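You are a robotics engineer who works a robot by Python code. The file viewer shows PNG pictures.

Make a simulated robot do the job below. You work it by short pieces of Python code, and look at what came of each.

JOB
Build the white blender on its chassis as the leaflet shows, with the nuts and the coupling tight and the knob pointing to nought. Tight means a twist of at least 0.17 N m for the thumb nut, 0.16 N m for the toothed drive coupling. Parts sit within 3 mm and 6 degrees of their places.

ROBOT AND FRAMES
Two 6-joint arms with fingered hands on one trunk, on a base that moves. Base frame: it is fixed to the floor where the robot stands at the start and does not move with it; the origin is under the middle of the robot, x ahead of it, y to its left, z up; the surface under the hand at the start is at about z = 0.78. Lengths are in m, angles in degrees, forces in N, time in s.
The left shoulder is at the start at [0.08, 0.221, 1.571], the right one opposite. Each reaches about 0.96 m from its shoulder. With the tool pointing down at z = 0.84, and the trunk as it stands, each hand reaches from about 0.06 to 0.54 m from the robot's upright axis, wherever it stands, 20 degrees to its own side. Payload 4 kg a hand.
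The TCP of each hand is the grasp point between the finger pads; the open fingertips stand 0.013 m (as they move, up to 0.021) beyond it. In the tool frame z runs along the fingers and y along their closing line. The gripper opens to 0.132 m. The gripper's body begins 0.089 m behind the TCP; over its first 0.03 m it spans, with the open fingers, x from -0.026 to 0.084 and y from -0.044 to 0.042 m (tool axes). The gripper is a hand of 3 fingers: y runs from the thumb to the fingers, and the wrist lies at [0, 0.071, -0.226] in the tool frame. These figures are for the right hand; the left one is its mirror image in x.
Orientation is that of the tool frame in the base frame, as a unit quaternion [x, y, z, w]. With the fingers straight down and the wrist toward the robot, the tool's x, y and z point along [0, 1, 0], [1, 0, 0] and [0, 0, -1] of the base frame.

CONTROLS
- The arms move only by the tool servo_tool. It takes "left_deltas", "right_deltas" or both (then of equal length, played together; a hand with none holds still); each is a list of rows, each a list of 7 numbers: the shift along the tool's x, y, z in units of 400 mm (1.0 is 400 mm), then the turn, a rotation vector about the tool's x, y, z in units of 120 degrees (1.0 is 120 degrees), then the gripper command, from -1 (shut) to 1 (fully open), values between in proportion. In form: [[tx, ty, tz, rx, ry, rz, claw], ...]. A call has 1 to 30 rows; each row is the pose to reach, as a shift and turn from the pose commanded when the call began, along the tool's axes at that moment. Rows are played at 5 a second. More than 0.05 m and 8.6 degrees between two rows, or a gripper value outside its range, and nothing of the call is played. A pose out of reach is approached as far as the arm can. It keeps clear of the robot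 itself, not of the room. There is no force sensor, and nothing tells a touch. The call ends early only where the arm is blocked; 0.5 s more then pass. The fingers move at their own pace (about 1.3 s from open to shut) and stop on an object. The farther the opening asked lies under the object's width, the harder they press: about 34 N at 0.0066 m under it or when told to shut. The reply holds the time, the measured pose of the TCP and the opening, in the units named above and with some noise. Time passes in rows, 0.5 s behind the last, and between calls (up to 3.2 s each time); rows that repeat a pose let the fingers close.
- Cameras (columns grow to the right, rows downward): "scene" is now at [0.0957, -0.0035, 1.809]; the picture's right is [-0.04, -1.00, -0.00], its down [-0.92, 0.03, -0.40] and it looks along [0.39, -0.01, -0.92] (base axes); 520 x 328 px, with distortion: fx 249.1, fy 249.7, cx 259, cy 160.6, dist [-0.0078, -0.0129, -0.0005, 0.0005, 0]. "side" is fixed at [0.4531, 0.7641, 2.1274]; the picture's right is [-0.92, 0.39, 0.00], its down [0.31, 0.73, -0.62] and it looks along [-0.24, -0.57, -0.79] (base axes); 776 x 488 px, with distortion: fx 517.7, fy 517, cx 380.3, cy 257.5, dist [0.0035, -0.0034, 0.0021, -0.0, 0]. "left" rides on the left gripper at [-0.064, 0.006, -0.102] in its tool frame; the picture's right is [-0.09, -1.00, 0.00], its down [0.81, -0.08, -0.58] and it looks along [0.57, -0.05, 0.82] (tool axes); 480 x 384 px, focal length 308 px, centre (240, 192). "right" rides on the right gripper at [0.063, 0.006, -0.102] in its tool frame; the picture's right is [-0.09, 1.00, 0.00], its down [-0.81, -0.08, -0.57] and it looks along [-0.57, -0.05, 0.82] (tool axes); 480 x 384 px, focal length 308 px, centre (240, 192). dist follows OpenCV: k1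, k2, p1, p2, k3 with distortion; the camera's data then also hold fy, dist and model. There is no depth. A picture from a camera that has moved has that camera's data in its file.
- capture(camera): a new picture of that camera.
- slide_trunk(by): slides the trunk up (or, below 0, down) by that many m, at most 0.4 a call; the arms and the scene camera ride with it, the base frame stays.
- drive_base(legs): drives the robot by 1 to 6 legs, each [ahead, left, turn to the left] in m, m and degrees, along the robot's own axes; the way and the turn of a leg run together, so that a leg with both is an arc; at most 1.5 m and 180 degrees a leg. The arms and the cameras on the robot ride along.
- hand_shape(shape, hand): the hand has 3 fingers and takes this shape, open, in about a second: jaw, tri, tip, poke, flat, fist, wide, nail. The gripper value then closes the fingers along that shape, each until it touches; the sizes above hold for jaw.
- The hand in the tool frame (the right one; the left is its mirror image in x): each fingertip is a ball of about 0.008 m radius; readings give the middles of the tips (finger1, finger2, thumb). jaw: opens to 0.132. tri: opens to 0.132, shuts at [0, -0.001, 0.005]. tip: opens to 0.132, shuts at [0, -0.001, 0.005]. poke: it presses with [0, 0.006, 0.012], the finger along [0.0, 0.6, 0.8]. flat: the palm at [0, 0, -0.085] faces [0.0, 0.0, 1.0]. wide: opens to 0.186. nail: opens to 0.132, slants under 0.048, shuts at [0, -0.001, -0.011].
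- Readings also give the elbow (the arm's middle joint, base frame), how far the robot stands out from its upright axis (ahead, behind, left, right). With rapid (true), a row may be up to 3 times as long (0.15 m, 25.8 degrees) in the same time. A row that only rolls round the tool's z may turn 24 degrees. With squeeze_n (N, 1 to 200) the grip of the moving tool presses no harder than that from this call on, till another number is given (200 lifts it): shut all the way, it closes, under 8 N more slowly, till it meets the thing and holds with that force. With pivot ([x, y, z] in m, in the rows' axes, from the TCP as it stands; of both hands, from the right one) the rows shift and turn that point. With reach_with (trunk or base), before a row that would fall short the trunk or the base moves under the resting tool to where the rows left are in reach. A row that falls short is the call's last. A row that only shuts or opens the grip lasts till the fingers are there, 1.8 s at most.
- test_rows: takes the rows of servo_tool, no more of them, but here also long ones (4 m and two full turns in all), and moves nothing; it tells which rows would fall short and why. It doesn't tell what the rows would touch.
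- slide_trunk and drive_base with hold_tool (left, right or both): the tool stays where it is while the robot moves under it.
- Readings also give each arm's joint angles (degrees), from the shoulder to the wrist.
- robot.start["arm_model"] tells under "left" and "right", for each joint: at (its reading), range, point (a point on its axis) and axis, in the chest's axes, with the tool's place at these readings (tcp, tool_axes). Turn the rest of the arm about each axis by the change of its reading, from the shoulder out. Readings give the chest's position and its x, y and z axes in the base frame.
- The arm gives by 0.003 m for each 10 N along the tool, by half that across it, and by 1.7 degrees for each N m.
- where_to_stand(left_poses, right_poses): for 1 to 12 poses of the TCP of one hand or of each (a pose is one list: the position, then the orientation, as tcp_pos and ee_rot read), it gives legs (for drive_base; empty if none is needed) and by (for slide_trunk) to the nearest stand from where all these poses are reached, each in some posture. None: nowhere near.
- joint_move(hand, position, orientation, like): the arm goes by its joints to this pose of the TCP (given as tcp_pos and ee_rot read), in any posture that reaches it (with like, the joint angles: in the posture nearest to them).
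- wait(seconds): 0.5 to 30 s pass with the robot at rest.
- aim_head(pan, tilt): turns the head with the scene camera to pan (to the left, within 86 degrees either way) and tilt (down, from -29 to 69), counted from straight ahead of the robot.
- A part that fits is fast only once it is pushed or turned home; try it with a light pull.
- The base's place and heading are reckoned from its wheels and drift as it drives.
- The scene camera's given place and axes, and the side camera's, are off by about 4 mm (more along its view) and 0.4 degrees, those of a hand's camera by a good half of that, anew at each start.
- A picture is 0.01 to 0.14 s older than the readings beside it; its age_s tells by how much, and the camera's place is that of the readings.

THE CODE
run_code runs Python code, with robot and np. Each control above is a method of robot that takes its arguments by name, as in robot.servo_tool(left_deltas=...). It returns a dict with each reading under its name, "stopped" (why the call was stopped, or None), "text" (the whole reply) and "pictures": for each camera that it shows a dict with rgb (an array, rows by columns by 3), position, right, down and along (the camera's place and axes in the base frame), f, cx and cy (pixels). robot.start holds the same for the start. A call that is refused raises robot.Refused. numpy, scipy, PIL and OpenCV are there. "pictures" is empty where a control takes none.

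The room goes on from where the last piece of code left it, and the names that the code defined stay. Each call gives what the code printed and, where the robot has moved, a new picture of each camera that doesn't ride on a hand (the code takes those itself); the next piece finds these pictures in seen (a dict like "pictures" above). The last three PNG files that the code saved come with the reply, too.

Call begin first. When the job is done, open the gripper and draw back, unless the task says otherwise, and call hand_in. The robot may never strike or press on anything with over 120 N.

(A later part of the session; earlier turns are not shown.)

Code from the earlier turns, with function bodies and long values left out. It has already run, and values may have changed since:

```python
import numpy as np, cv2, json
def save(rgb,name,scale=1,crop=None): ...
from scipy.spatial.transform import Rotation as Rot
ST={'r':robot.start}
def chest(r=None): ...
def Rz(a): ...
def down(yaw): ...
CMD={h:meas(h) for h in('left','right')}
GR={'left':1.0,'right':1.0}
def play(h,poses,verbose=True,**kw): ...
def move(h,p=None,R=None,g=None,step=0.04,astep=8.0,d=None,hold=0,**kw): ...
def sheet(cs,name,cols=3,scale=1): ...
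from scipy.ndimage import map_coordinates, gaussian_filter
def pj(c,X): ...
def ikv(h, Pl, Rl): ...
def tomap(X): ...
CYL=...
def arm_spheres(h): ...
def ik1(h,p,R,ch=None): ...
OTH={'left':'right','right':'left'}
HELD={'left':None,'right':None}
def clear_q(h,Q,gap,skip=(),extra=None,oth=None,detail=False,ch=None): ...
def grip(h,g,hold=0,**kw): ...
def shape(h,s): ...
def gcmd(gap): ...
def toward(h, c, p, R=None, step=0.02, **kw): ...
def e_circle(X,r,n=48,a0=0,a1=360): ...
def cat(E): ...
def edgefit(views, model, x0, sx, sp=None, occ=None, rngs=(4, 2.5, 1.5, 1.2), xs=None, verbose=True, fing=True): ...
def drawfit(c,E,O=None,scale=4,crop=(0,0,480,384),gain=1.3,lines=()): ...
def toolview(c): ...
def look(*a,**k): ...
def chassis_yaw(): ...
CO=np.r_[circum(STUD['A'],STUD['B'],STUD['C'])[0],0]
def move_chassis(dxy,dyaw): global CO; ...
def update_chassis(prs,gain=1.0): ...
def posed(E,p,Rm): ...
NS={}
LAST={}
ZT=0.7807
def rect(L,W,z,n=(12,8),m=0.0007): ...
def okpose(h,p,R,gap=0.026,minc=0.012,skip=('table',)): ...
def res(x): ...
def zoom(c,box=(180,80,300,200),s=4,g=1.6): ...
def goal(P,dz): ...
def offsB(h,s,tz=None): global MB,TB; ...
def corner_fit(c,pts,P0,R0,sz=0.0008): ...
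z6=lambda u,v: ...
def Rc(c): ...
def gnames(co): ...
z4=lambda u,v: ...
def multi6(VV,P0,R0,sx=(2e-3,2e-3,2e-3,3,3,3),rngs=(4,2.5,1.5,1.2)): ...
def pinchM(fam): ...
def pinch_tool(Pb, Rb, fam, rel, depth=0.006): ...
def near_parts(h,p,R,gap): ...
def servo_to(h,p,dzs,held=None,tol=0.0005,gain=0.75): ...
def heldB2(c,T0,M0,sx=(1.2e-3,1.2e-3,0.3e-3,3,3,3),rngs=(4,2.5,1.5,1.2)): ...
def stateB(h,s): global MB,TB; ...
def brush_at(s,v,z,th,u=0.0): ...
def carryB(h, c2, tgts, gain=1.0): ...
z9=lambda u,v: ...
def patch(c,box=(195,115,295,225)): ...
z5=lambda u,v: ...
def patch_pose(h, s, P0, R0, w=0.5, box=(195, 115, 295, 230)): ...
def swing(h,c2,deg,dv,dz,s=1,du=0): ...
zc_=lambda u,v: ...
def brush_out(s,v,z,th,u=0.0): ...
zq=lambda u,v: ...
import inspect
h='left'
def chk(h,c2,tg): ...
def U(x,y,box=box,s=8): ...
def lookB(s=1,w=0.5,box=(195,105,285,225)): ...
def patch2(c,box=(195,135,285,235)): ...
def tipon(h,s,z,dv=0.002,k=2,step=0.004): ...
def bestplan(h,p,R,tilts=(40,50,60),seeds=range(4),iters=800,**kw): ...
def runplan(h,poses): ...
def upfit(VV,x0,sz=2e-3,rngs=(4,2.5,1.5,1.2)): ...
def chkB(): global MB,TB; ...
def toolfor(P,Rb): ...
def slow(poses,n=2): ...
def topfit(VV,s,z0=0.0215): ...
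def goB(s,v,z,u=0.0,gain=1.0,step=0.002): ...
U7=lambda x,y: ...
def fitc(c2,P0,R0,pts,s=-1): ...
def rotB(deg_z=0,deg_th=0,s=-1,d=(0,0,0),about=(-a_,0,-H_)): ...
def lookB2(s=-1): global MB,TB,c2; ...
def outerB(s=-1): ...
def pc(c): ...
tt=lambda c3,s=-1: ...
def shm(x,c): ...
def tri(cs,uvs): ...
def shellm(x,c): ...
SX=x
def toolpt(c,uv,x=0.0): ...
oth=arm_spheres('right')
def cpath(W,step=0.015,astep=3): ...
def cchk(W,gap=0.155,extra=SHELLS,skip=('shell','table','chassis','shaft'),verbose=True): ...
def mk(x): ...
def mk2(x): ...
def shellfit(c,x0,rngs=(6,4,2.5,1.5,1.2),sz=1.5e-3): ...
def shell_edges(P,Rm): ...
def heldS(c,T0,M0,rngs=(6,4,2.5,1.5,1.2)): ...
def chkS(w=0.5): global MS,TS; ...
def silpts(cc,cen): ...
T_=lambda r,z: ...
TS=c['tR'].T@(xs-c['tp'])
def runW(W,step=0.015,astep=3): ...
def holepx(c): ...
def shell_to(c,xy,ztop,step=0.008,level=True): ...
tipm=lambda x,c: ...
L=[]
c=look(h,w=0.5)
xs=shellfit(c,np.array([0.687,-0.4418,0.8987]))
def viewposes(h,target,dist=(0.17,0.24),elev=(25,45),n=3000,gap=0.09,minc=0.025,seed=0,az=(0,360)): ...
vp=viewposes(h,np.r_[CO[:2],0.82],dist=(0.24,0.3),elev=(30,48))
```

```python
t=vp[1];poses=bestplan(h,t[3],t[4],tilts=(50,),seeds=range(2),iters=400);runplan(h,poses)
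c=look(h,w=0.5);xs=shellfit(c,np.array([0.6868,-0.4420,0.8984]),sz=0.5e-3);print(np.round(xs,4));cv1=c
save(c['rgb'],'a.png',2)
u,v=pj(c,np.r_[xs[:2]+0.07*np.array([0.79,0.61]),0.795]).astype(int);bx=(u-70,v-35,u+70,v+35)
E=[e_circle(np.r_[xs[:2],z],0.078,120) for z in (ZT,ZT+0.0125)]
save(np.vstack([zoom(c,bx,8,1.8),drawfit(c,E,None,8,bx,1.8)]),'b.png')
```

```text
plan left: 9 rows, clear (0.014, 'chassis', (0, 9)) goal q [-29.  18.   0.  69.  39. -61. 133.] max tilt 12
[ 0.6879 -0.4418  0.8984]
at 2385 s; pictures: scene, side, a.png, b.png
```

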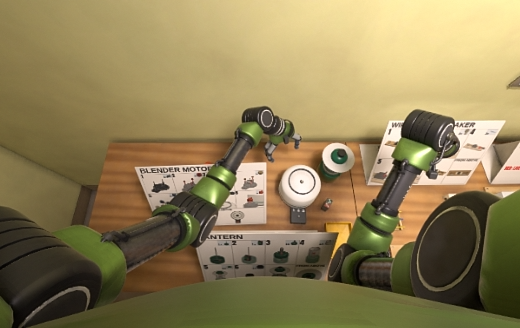

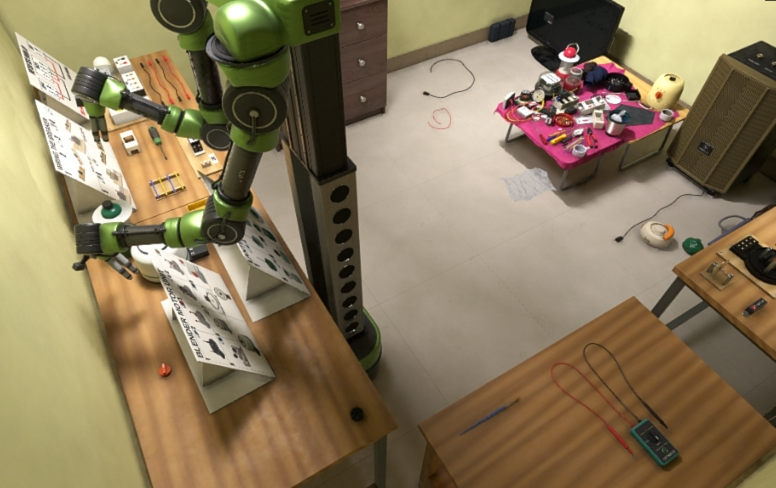

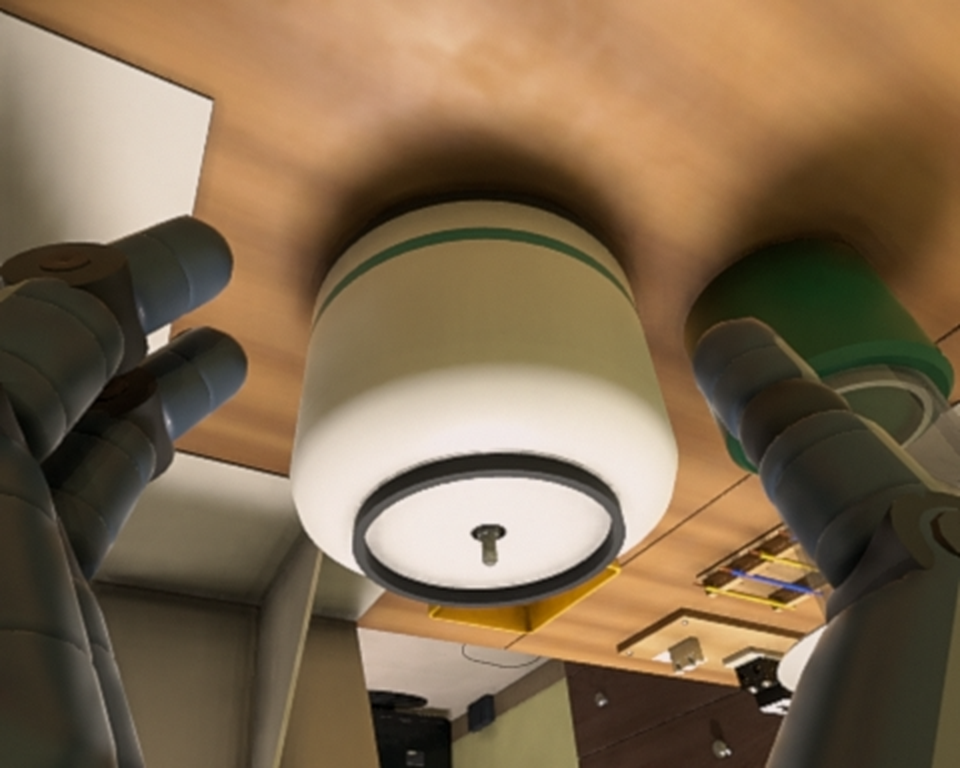

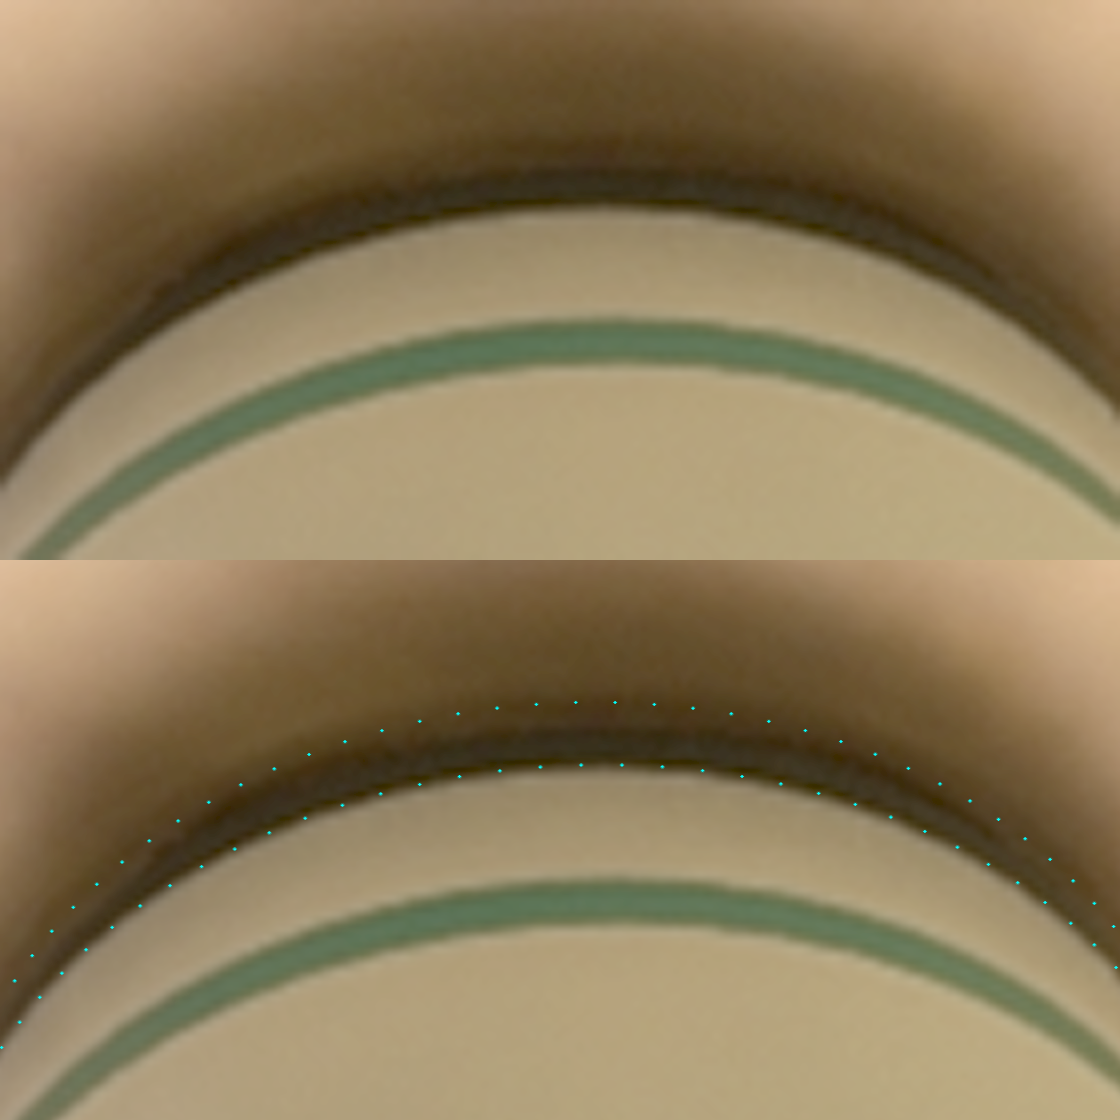

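```python
XC=np.array([0.299,0.275])
for yw in range(150,350,20):
    o=[]
    for z in (0.795,0.84):
        q,m=ik1(h,np.r_[XC,z],down(yw));o.append((round(float(m)),)+clear_q(h,q[None],0.06,('table',),None,None,True)[:2])
    print(yw,o,np.round(q))
grip(h,gcmd(0.06),hold=0)
poses=bestplan(h,np.r_[XC,0.84],down(200),tilts=(45,60),seeds=range(2),iters=600);runplan(h,poses)
c=look(h,w=0.5);save(c['rgb'],'a.png',2);save(zoom(c,(170,60,310,200),7,2.6),'b.png')
```

```text
150 [(14, 0.168, 'fixed'), (11, 0.149, 'fixed')] [  93.    9.    0.   68.   30. -104.   49.]
170 [(13, 0.15, 'fixed'), (13, 0.134, 'fixed')] [ 94.   5.   0.  72.  36. -95.  64.]
190 [(12, 0.131, 'fixed'), (12, 0.119, 'fixed')] [ 95.   1.   0.  77.  40. -84.  79.]
210 [(12, 0.115, 'fixed'), (12, 0.106, 'fixed')] [ 95.  -2.   0.  81.  41. -71.  95.]
230 [(14, 0.104, 'fixed'), (14, 0.099, 'fixed')] [ 93.  -6.   0.  84.  37. -57. 114.]
250 [(17, 0.099, 'fixed'), (17, 0.092, 'column')] [ 90.  -8.   0.  87.  26. -45. 139.]
270 [(0, 0.098, 'column'), (-2, 0.087, 'column')] [ 85.  -9.   0.  88.   4. -39. 174.]
290 [(26, 0.099, 'fixed'), (23, 0.088, 'column')] [  81.   -9.    0.   87.  -20.  -42. -149.]
310 [(30, 0.1, 'fixed'), (30, 0.096, 'column')] [  77.   -7.    0.   85.  -34.  -53. -121.]
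330 [(32, 0.103, 'fixed'), (32, 0.1, 'fixed')] [  75.   -4.    0.   82.  -40.  -66. -101.]
plan left: 31 rows, clear (0.026, 'fixed', (42, 34)) goal q [ 95.  -1.   0.  79.  41. -77.  87.] max tilt 23
at 2396 s; pictures: scene, side, a.png, b.png
```

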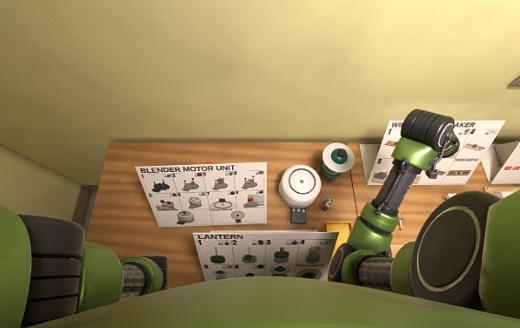

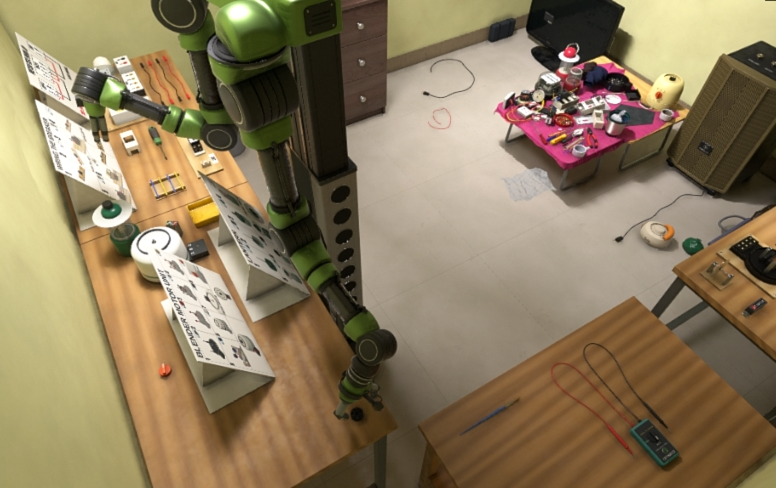

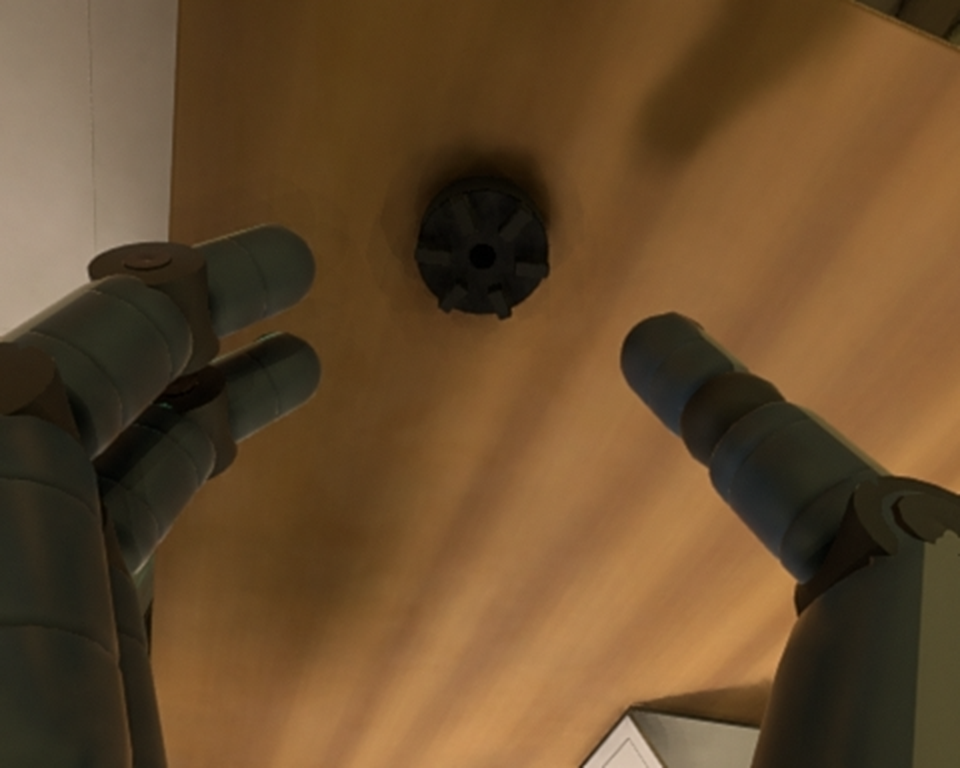

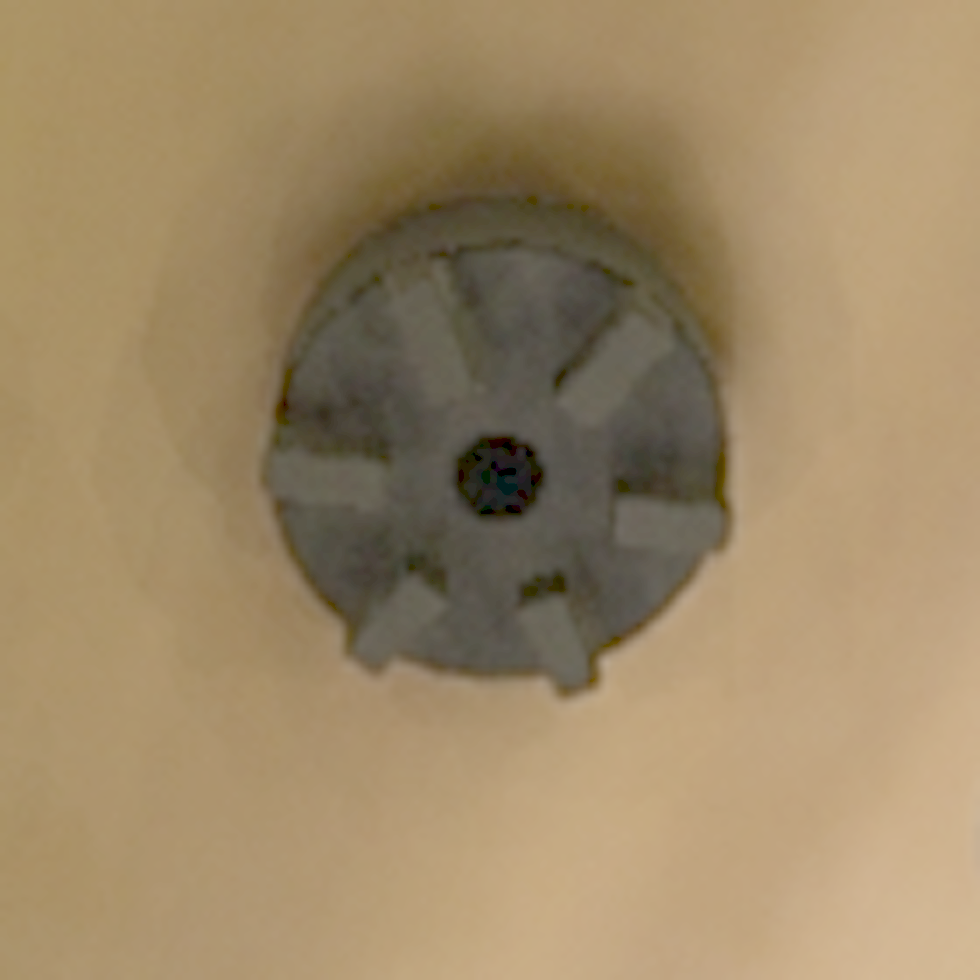

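```python
VC=[c];R=down(200)
move(h,np.r_[XC,0.82],R,step=0.01,verbose=False);VC.append(look(h,w=0.5))
p=np.r_[XC,0.82]-R[:,0]*0.06;print(okpose(h,p,R,0.06));move(h,p,R,step=0.015,verbose=False);VC.append(look(h,w=0.5))
L=[]
for cc in VC:
    u,v=pj(cc,np.r_[XC,0.79]).astype(int);print(u,v);L.append(zoom(cc,(u-55,v-55,u+55,v+55),5,2.6))
sheet(L,'a.png',3)
```

```text
True
238 125
239 147
227 242
at 2400 s; pictures: scene, side, a.png
```

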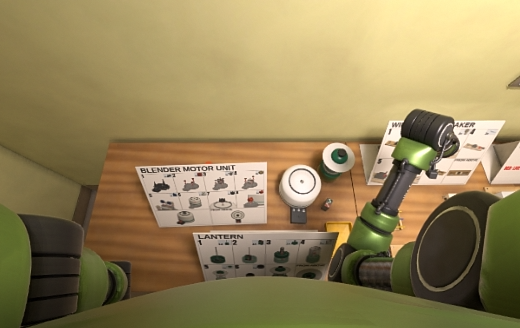

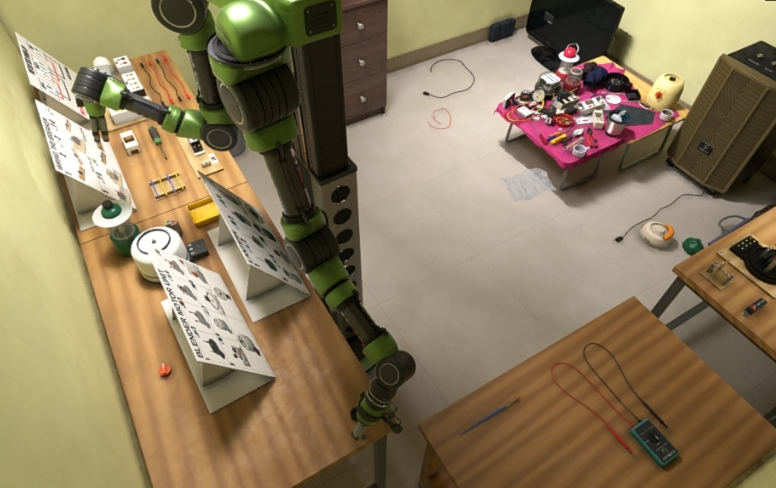

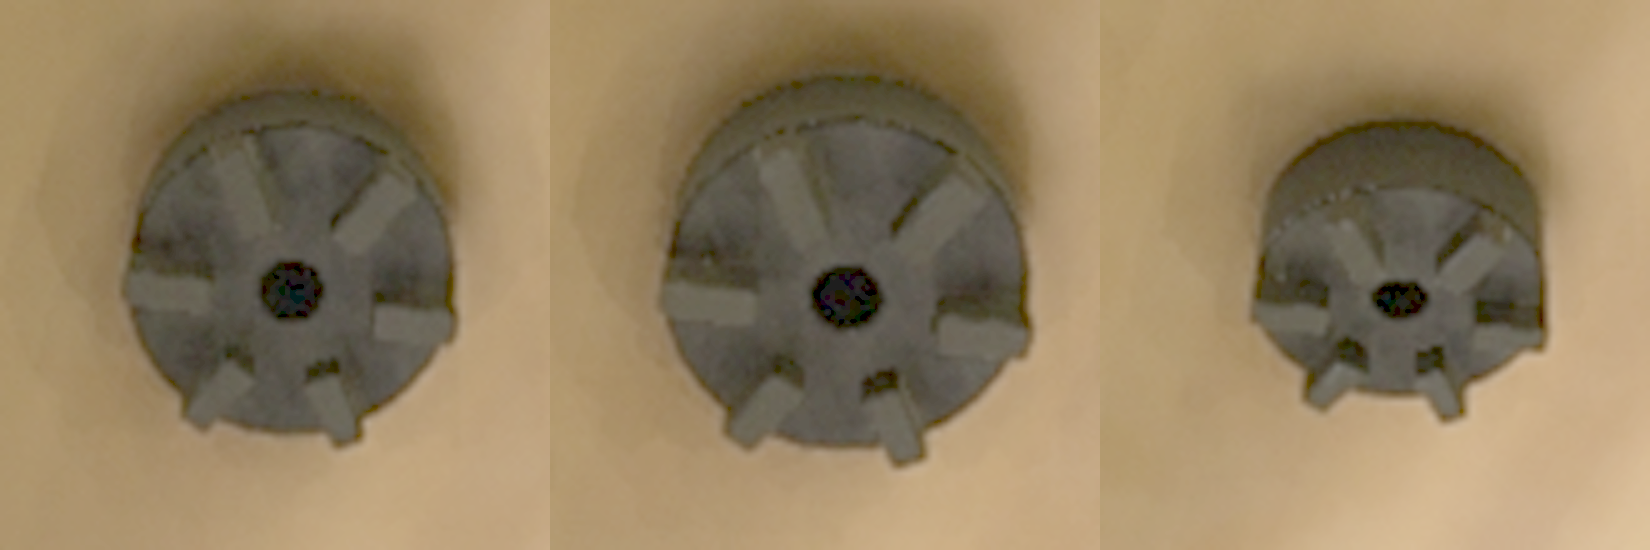

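```python
def bright(c):
    c=dict(c);s=np.log(gaussian_filter(c['rgb'].astype(float),(0.6,0.6,0))+6)*3.2;m=s.mean(-1,keepdims=True);c['sm']=m+(s-m)*0.6;return c
def teeth(r0,r1,w,z,ph):
    E=[]
    for k in range(6): E+=posed(rect(r1-r0,w,z,(5,2),0.0008),Rz(ph+60*k)@[(r0+r1)/2,0,0],Rz(ph+60*k))
    return E
def cpl(x,c):
    # x: cx,cy,ztop,r,rhole,zbot,htooth,r0,w,phase
    o=x[:2];az=np.degrees(np.arctan2(*(c['position'][:2]-o)[::-1])) if 'az' not in c else c['az']
    return [e_circle(np.r_[o,x[2]],x[3],60),e_circle(np.r_[o,x[2]],x[4],18),e_circle(np.r_[o,x[5]],x[3],24,az-60,az+60)]+posed(teeth(x[7],x[3],x[8],0,x[9]),np.r_[o,x[2]+x[6]],np.eye(3))
VB=[bright(cc) for cc in VC]
X,cost=tri(VC,[(183+292/5,70+291/5),(184+(847-550)/5,92+297/5),(172+(1399-1100)/5,187+299/5)]);print(X,cost)
Xt,cost=tri(VC,[(183+345/5,70+441/5),(184+(908-550)/5,92+462/5),(172+(1453-1100)/5,187+418/5)]);print(Xt,cost,np.linalg.norm((Xt-X)[:2]));ph=np.degrees(np.arctan2(*(Xt-X)[1::-1]))
x,cs,O,sd=edgefit(VB,cpl,np.r_[X,0.017,0.003,ZT+0.001,Xt[2]-X[2],0.0085,0.0035,ph],[1e-3,1e-3,1e-3,1e-3,5e-4,2e-3,1e-3,1e-3,5e-4,3],rngs=(3,2,1.5,1.2));CP=x;print(np.round(x,4))
L=[]
for cc in VC:
    u,v=pj(cc,np.r_[XC,0.79]).astype(int);L.append(drawfit(cc,cpl(x,cc),None,5,(u-55,v-55,u+55,v+55),2.6))
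sheet(L,'a.png',3)
```

```text
[0.3009 0.2757 0.7931] 0.5621079868376843
[0.3127 0.2646 0.7975] 1.748169579977848 0.016177823449360362
edges 466 mad px 0.32 dpose 
[  0.3008   0.2756   0.793    0.0168   0.0032   0.7808   0.0046   0.0082   0.0037 -42.2907]
at 2400 s; pictures: a.png
```

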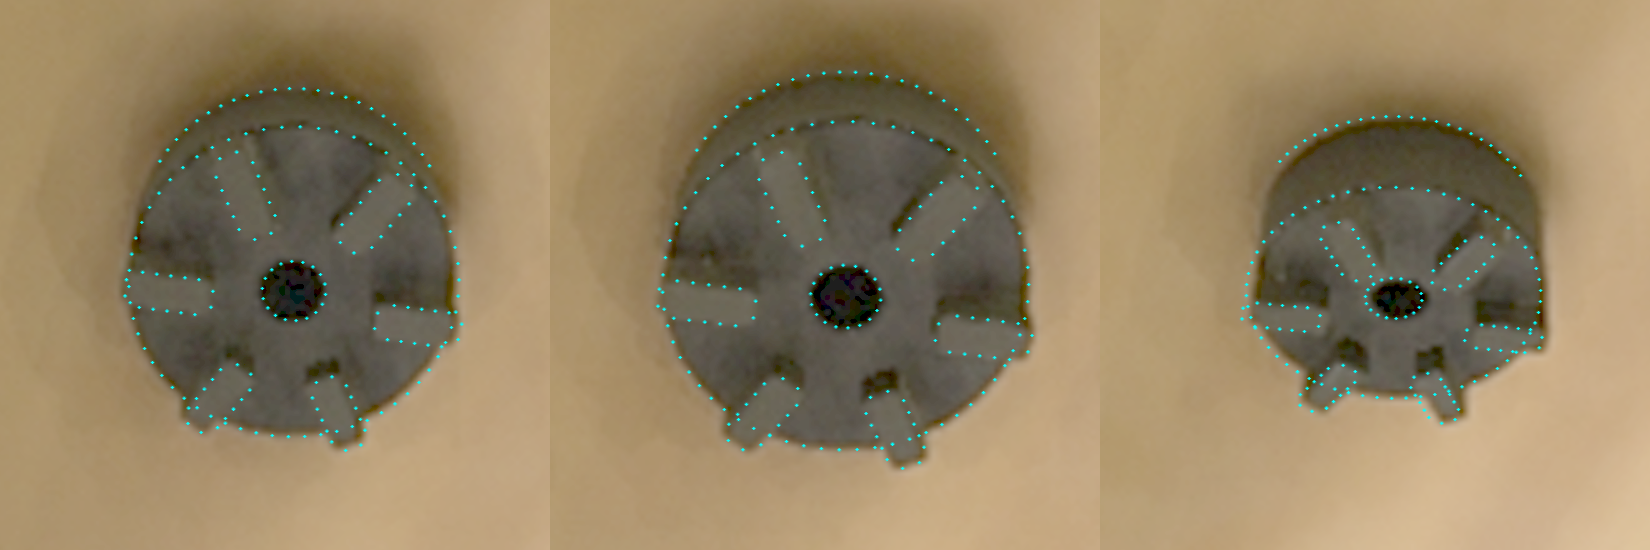

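```python
CP[3]=0.0166;HC=0.0122
def cpl_local(az,ph,bottom=True):
    E=[e_circle((0,0,0),CP[3],60),e_circle((0,0,0),CP[4],18)]+([e_circle((0,0,-HC),CP[3],24,az-60,az+60)] if bottom else [])
    return E+posed(teeth(CP[7],CP[3],CP[8],0,ph),np.array([0,0,CP[6]]),np.eye(3))
def cplfit(c,x0,sz=1e-3,rngs=(5,3,2,1.5,1.2),sph=3,phs=(0,)):
    b=bright(c);az=np.degrees(np.arctan2(*(c['position'][:2]-x0[:2])[::-1]));best=None
    m=lambda x,c:posed(cpl_local(az,x[3]),x[:3],np.eye(3))
    for dp in phs:
        x,cs,O,sd=edgefit([b],m,np.array(x0,float)+[0,0,0,dp],[2e-3,2e-3,sz,sph],rngs=rngs,verbose=False);q,nn,ok=O[0];r=((pj(b,cat(m(x,b))[0])-q)*nn).sum(1);n=(ok&(np.abs(r)<0.6)).sum()
        if best is None or n>best[0]: best=(n,x,m(x,b),O[0])
    n,x,E,O=best;u,v=pj(c,x[:3]).astype(int);LAST['im']=drawfit(c,E,O,4,(u-65,v-65,u+65,v+65),2.4);LAST['n']=n;return x
R=down(200);xc=np.r_[CP[:3],CP[9]];YC=0.0015
grip(h,gcmd(0.048),hold=0)
move(h,np.r_[xc[:2],0.815]-R[:,1]*YC,R,step=0.015,verbose=False)
for dz in (0.009,0.0022):
    c=look(h,w=0.5);xc=cplfit(c,xc);print(np.round(xc,4),LAST['n'],np.round(c['tR'].T@(xc[:3]-c['tp'])*1000,1))
    toward(h,c,xc[:3]+[0,0,dz]-R[:,1]*YC,R,step=0.004)
c=look(h,w=0.5);xc=cplfit(c,xc);T=c['tR'].T@(xc[:3]-c['tp']);print(np.round(xc,4),LAST['n'],np.round(T*1000,1));i1=LAST['im']
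e=T-[0,YC,0.0022]
if np.linalg.norm(e)>0.001: move(h,d=R@e*0.8,verbose=False)
r=grip(h,gcmd(0.02),hold=4,squeeze_n=8);print(r['left_finger_gap'],r['left_fingertips'])
move(h,d=(0,0,0.012),step=0.004,verbose=False)
c=look(h,w=0.5);xc=cplfit(c,np.r_[c['tp']+c['tR']@[0,YC,0.0022],xc[3]]);T=c['tR'].T@(xc[:3]-c['tp']);print(np.round(xc,4),LAST['n'],np.round(T*1000,1))
sheet([i1,LAST['im']],'a.png',2)
```

```text
[  0.2999   0.2756   0.7931 -42.1866] 146 [ 1.4 -0.5 19.7]
[  0.2998   0.2764   0.7937 -42.368 ] 141 [0.6 1.9 9.1]
[  0.3004   0.2758   0.7938 -42.0764] 140 [-0.8  1.3  3.9]
0.028 [[-0.0123, 0.0207, 0.005], [0.0119, 0.022, 0.0056], [-0.0003, -0.0218, 0.0028]]
[  0.3      0.2743   0.8045 -41.1953] 114 [1.1 1.9 1.8]
at 2410 s; pictures: scene, side, a.png
```

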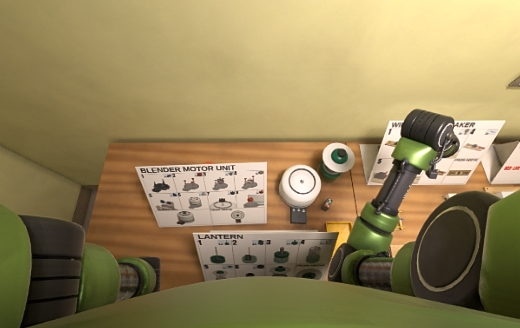

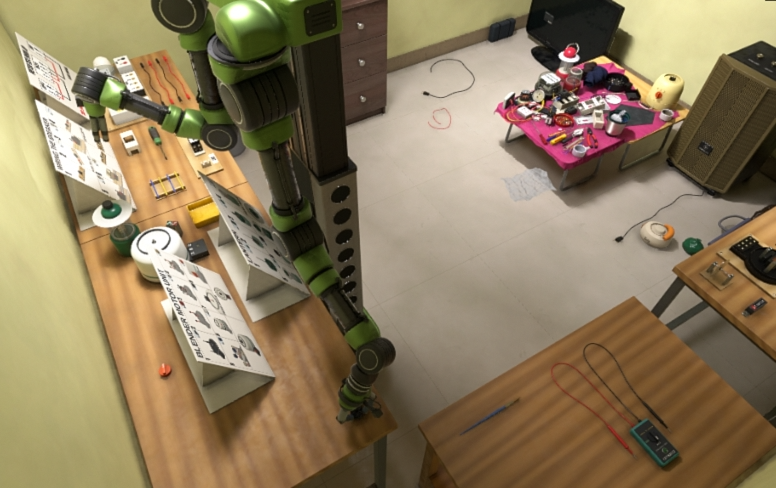

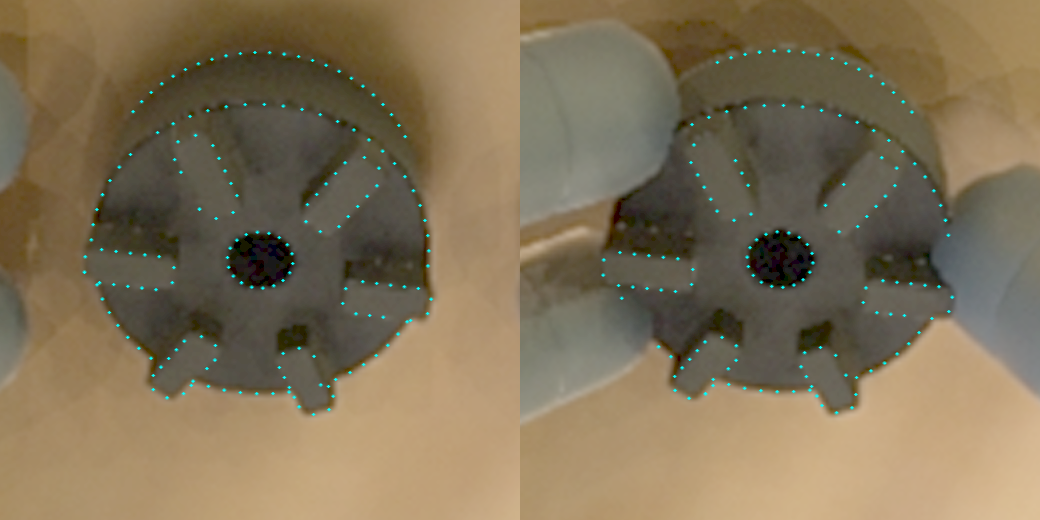

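```python
def heldC(c,T0,ph0,tilt=(0,0),sz=1e-3,rngs=(4,2.5,1.5,1.2),st=4,phs=(0,)):
    # pose in the tool frame; ph: angle of a tooth about the coupling's own up axis
    tc=bright(toolview(c));F=np.diag([1.,-1,-1]);g=lambda x:Rot.from_rotvec(np.radians([x[4],x[5],0])).as_matrix()@F
    az=np.degrees(np.arctan2(*(F@(tc['position']-T0))[1::-1]));m=lambda x,c:posed(cpl_local(az,x[3]),x[:3],g(x));best=None
    for dp in phs:
        x,cs,O,sd=edgefit([tc],m,np.r_[T0,ph0+dp,tilt],[1.5e-3,1.5e-3,sz,4,st,st],rngs=rngs,verbose=False);q,nn,ok=O[0];r=((pj(tc,cat(m(x,tc))[0])-q)*nn).sum(1);n=(ok&(np.abs(r)<0.6)).sum()
        if best is None or n>best[0]: best=(n,x,O[0])
    n,x,O=best;u,v=pj(tc,x[:3]).astype(int);LAST['im']=drawfit(tc,m(x,tc),O,4,(u-65,v-65,u+65,v+65),2.2);LAST['n']=n;return x
ph_t=np.degrees(np.arctan2(*(np.diag([1.,-1,-1])@c['tR'].T@Rz(xc[3])[:,0])[1::-1]))
XH=heldC(c,T,ph_t);print(np.round(XH*[1e3,1e3,1e3,1,1,1],1),LAST['n'])
def chkC(w=0.5,**kw):
    global XH
    c=look(h,w=w);XH=heldC(c,XH[:3],XH[3],XH[4:6],**kw);print('T,ph,tilt',np.round(XH*[1e3,1e3,1e3,1,1,1],1),LAST['n'],'gap',ST['r'][h+'_finger_gap']);return c
p,R=CMD[h];play(h,[(p+np.array(d),R,GR[h]) for d in [(0,0,0.015),(0,0,0),(0.015,0,0.005),(0,0,0)]],verbose=False)
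c=chkC();c=chkC(w=15)
for yw in range(0,360,15):
    o=[]
    for z in (0.912,0.935):
        q,m=ik1(h,np.r_[0.687,-0.4418,z],down(yw));o.append((round(float(m)),)+clear_q(h,q[None],0.05,('chassis','shaft'),None,oth,True)[:2])
    print(yw,o,np.round(q))
```

```text
[ 1.   1.8  1.5 29.2  1.9 -0.9] 127
T,ph,tilt [-0.1  1.9  0.1 29.4  2.1 -2.2] 126 gap 0.0281
T,ph,tilt [-0.6  1.7 -0.5 30.2  2.4 -1.8] 121 gap 0.0267
0 [(7, 0.061, 'fixed'), (2, 0.07, 'fixed')] [ -47.   31.    0.   51.   26. -113.   42.]
15 [(11, 0.055, 'fixed'), (7, 0.074, 'fixed')] [ -46.   28.    0.   55.   32. -108.   55.]
30 [(17, 0.053, 'fixed'), (13, 0.072, 'fixed')] [ -45.   25.    0.   61.   37. -102.   68.]
45 [(24, 0.055, 'fixed'), (21, 0.074, 'fixed')] [-44.  21.   0.  66.  39. -94.  81.]
60 [(32, 0.06, 'fixed'), (29, 0.075, 'fixed')] [-44.  18.   0.  71.  40. -86.  93.]
75 [(41, 0.054, 'fixed'), (38, 0.069, 'fixed')] [-44.  15.   0.  75.  38. -77. 106.]
90 [(50, 0.051, 'fixed'), (46, 0.063, 'fixed')] [-45.  12.   0.  79.  34. -69. 120.]
105 [(37, 0.053, 'fixed'), (35, 0.055, 'fixed')] [-47.  10.   0.  82.  26. -61. 137.]
120 [(17, 0.049, 'fixed'), (16, 0.051, 'fixed')] [-49.   9.   0.  84.  15. -55. 156.]
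135 [(-5, 0.05, 'fixed'), (-5, 0.052, 'fixed')] [-52.   8.   0.  84.   2. -53. 177.]
150 [(12, 0.054, 'fixed'), (11, 0.057, 'fixed')] [ -54.    8.    0.   84.  -12.  -54. -161.]
165 [(33, 0.047, 'fixed'), (31, 0.047, 'fixed')] [ -56.   10.    0.   82.  -24.  -59. -141.]
180 [(49, 0.044, 'fixed'), (48, 0.044, 'fixed')] [ -58.   12.    0.   80.  -32.  -66. -124.]
195 [(43, 0.047, 'fixed'), (40, 0.049, 'fixed')] [ -59.   14.    0.   76.  -37.  -75. -110.]
210 [(34, 0.057, 'fixed'), (31, 0.048, 'arm')] [-60.  17.   0.  72. -40. -84. -97.]
225 [(26, 0.06, 'arm'), (23, 0.048, 'arm')] [-60.  20.   0.  67. -40. -92. -84.]
240 [(19, 0.065, 'arm'), (15, 0.051, 'arm')] [ -59.   24.    0.   62.  -38. -100.  -71.]
255 [(12, 0.064, 'fixed'), (8, 0.055, 'arm')] [ -59.   27.    0.   57.  -33. -107.  -59.]
270 [(8, 0.056, 'fixed'), (3, 0.059, 'fixed')] [ -57.   30.    0.   52.  -27. -112.  -45.]
285 [(5, 0.052, 'fixed'), (-1, 0.056, 'fixed')] [ -56.   33.    0.   48.  -20. -116.  -31.]
300 [(3, 0.052, 'fixed'), (-3, 0.056, 'fixed')] [ -54.   35.    0.   44.  -11. -118.  -17.]
315 [(3, 0.051, 'fixed'), (-4, 0.055, 'fixed')] [ -52.   35.    0.   43.   -1. -119.   -2.]
330 [(3, 0.053, 'fixed'), (-3, 0.057, 'fixed')] [ -50.   35.    0.   44.    8. -118.   13.]
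345 [(4, 0.057, 'fixed'), (-1, 0.061, 'fixed')] [ -49.   33.    0.   47.   17. -116.   27.]
at 2427 s; pictures: scene, side
```

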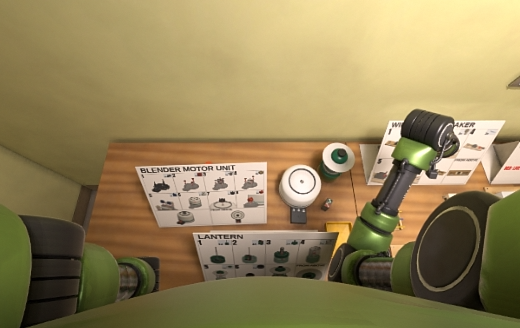

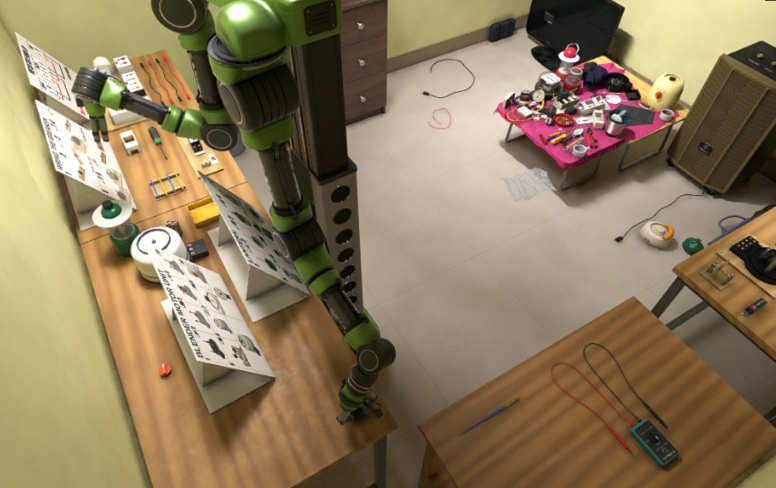

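```python
print(NS)
CP[3]=0.0168
c=chkC();c=chkC()
HELD[h]=np.array([[0,0.0015,0.007,0.019]])
move(h,d=(0,0,0.04),step=0.015,verbose=False)
poses=bestplan(h,np.array([0.687,-0.4418,0.95]),down(110),tilts=(30,45),seeds=range(3),iters=600)
print([np.round(x[0],2).tolist() for x in poses[::3]])
```

```text
{'A': {'hp': 0.0043, 'push': 0, 'tz': np.float64(-0.0009604762395092948), 'n': 1702.0, 'nok': np.int64(255)}, 'C': {'hp': 0.0044, 'push': 0, 'tz': np.float64(-0.0013697386503260791), 'n': 1632.0000000000011, 'nok': np.int64(260)}, 'B': {'hp': 0.0045, 'push': 0, 'n': 1597.9999999999995}}
T,ph,tilt [-0.3  1.7  0.1 29.9  2.  -1.4] 126 gap 0.0267
T,ph,tilt [-0.2  1.7  0.2 29.8  2.1 -1.6] 133 gap 0.0267
plan left: 33 rows, clear (0.014, 'shaft', (144, 35)) goal q [-48.   9.   0.  85.  22. -61. 144.] max tilt 5
[[0.33, 0.29, 0.85], [0.43, 0.29, 0.87], [0.53, 0.27, 0.89], [0.62, 0.22, 0.9], [0.69, 0.15, 0.91], [0.74, 0.07, 0.92], [0.78, -0.02, 0.93], [0.8, -0.12, 0.94], [0.79, -0.22, 0.95], [0.76, -0.32, 0.95], [0.72, -0.41, 0.96]]
at 2429 s; pictures: scene, side
```

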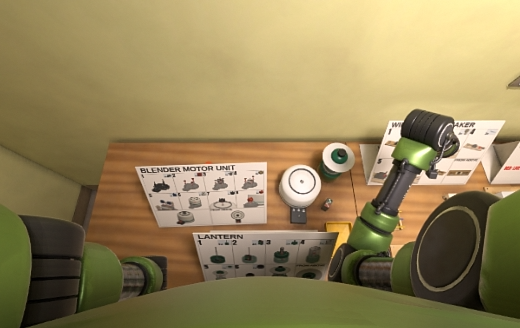

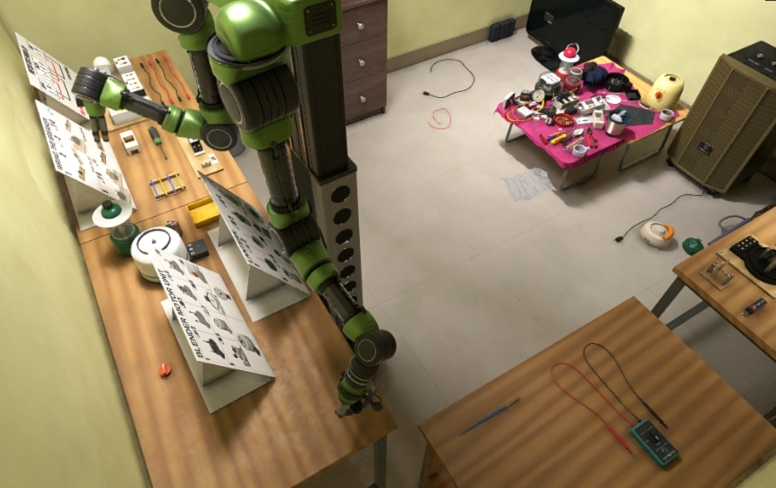

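```python
runplan(h,slow(poses));c=chkC()
def collarfit(c,x0,sz=1e-3,rngs=(6,4,2.5,1.5,1.2),mask=True):
    dz=SX[4]-SX[2];cc=dict(c)
    if mask: cc['mask']=np.array([[XH[0],XH[1],XH[2]+z,0.019] for z in(0,0.008)])
    m=lambda x,c:[e_circle(x[:3]+[0,0,dz],SX[5],120),e_circle(x[:3]+[0,0,dz],SX[6],120)]
    x,cs,O,sd=edgefit([cc],m,np.array(x0[:3],float),[3e-3,3e-3,sz],rngs=rngs,verbose=False);LAST['cim']=(m(x,c),O[0]);LAST['cn']=O[0][2].sum();return x
xs=collarfit(c,np.array([0.687,-0.4418,0.8984]));print(np.round(xs,4),LAST['cn'])
save(drawfit(c,LAST['cim'][0]+[e_circle(xs+[0,0,0.0107],0.0021,14),e_circle(xs,0.0065,20)],None,3,(80,0,400,280)),'a.png')
```

```text
T,ph,tilt [ 1.2  2.2  2.1 29.9  4.4 -1. ] 140 gap 0.0273
[ 0.6867 -0.4409  0.8985] 121
at 2447 s; pictures: scene, side, a.png
```

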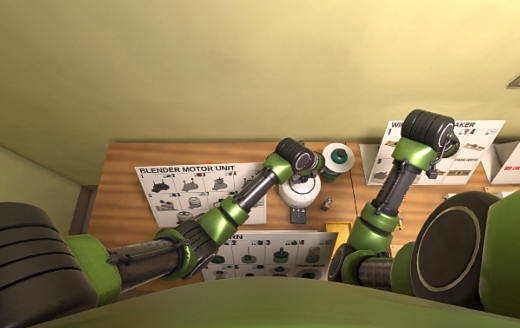

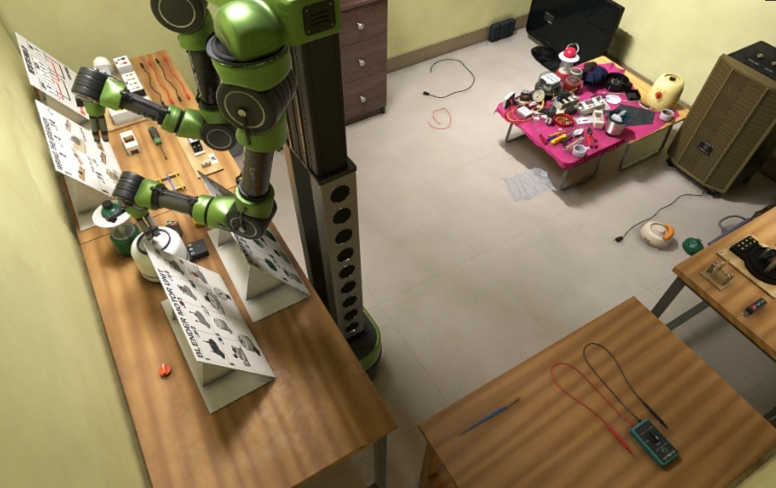

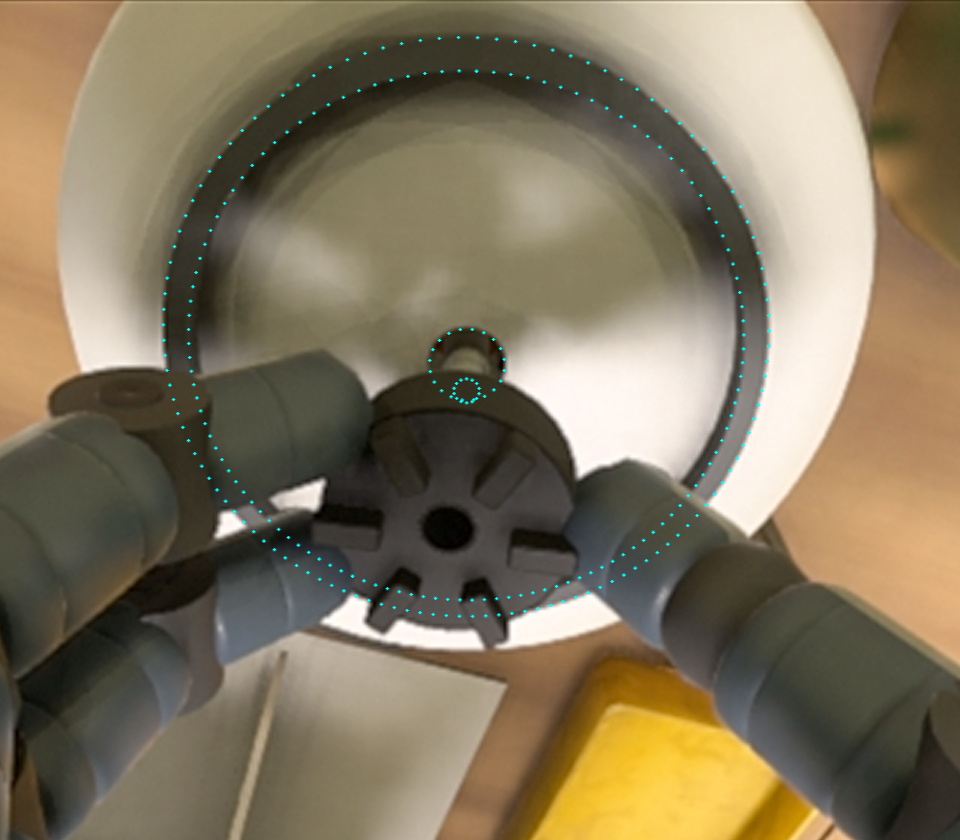

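```python
def circ3(t):
    A=2*(t[1:,:2]-t[0,:2]);b=(t[1:,:2]**2).sum(1)-(t[0,:2]**2).sum();o=np.linalg.solve(A,b);return o,np.linalg.norm(t[0,:2]-o)
print(circ3(c['tips']),np.round(c['tips']*1000,1).tolist())
Fm=np.diag([1.,-1,-1])
def cplworld(c,XH):
    M=c['tR']@Rot.from_rotvec(np.radians([XH[4],XH[5],0])).as_matrix()@Fm;P=c['tp']+c['tR']@XH[:3];return P,P-M[:,2]*HC,M
def cpl_to(c,xs,dz,level=1.0,gain=1.0,step=0.004):
    P,B,M=cplworld(c,XH);w=np.cross(M[:,2],[0,0,1.]);dR=Rot.from_rotvec(w*level).as_matrix();tgt=xs+[0,0,0.0107+dz]
    print('bottom-tip',np.round((B-xs-[0,0,0.0107])*1000,1),'axis',np.round(np.degrees(M[:2,2]),1))
    p,R=CMD[h];move(h,p+gain*(tgt-B)+(dR-np.eye(3))@(c['tp']-B),dR@R,step=step,astep=1.5,verbose=False)
cpl_to(c,xs,0.010,level=0.7)
c=chkC();xs=collarfit(c,xs);print(np.round(xs,4),LAST['cn'],circ3(c['tips']));i1=LAST['im']
cpl_to(c,xs,0.003,level=0)
c=chkC();xs=collarfit(c,xs);print(np.round(xs,4),LAST['cn'],circ3(c['tips']));P,B,M=cplworld(c,XH);print(np.round((B-xs-[0,0,0.0107])*1000,1),np.round(np.degrees(M[:2,2]),1))
sheet([i1,LAST['im']],'a.png',2,1.3)
```

```text
(array([0.0014, 0.0019]), np.float64(0.02285314039593081)) [[-11.6, 20.7, 5.4], [12.3, 22.0, 5.0], [0.0, -20.9, 2.7]]
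bottom-tip [-2.7  0.  26.2] axis [-2.5  3.9]
T,ph,tilt [ 1.   1.4  2.  30.   3.4 -1. ] 139 gap 0.0262
[ 0.6868 -0.441   0.8974] 127 (array([0.0014, 0.0016]), np.float64(0.02268989674251519))
bottom-tip [0.6 0.9 9.5] axis [-0.4  0.3]
T,ph,tilt [ 0.9  1.4  1.9 30.   3.7 -1.1] 134 gap 0.0262
[ 0.6868 -0.4415  0.8978] 141 (array([0.0014, 0.0016]), np.float64(0.02268989674251519))
[-0.2 -0.2  3.5] [-0.6  0.5]
at 2451 s; pictures: scene, side, a.png
```

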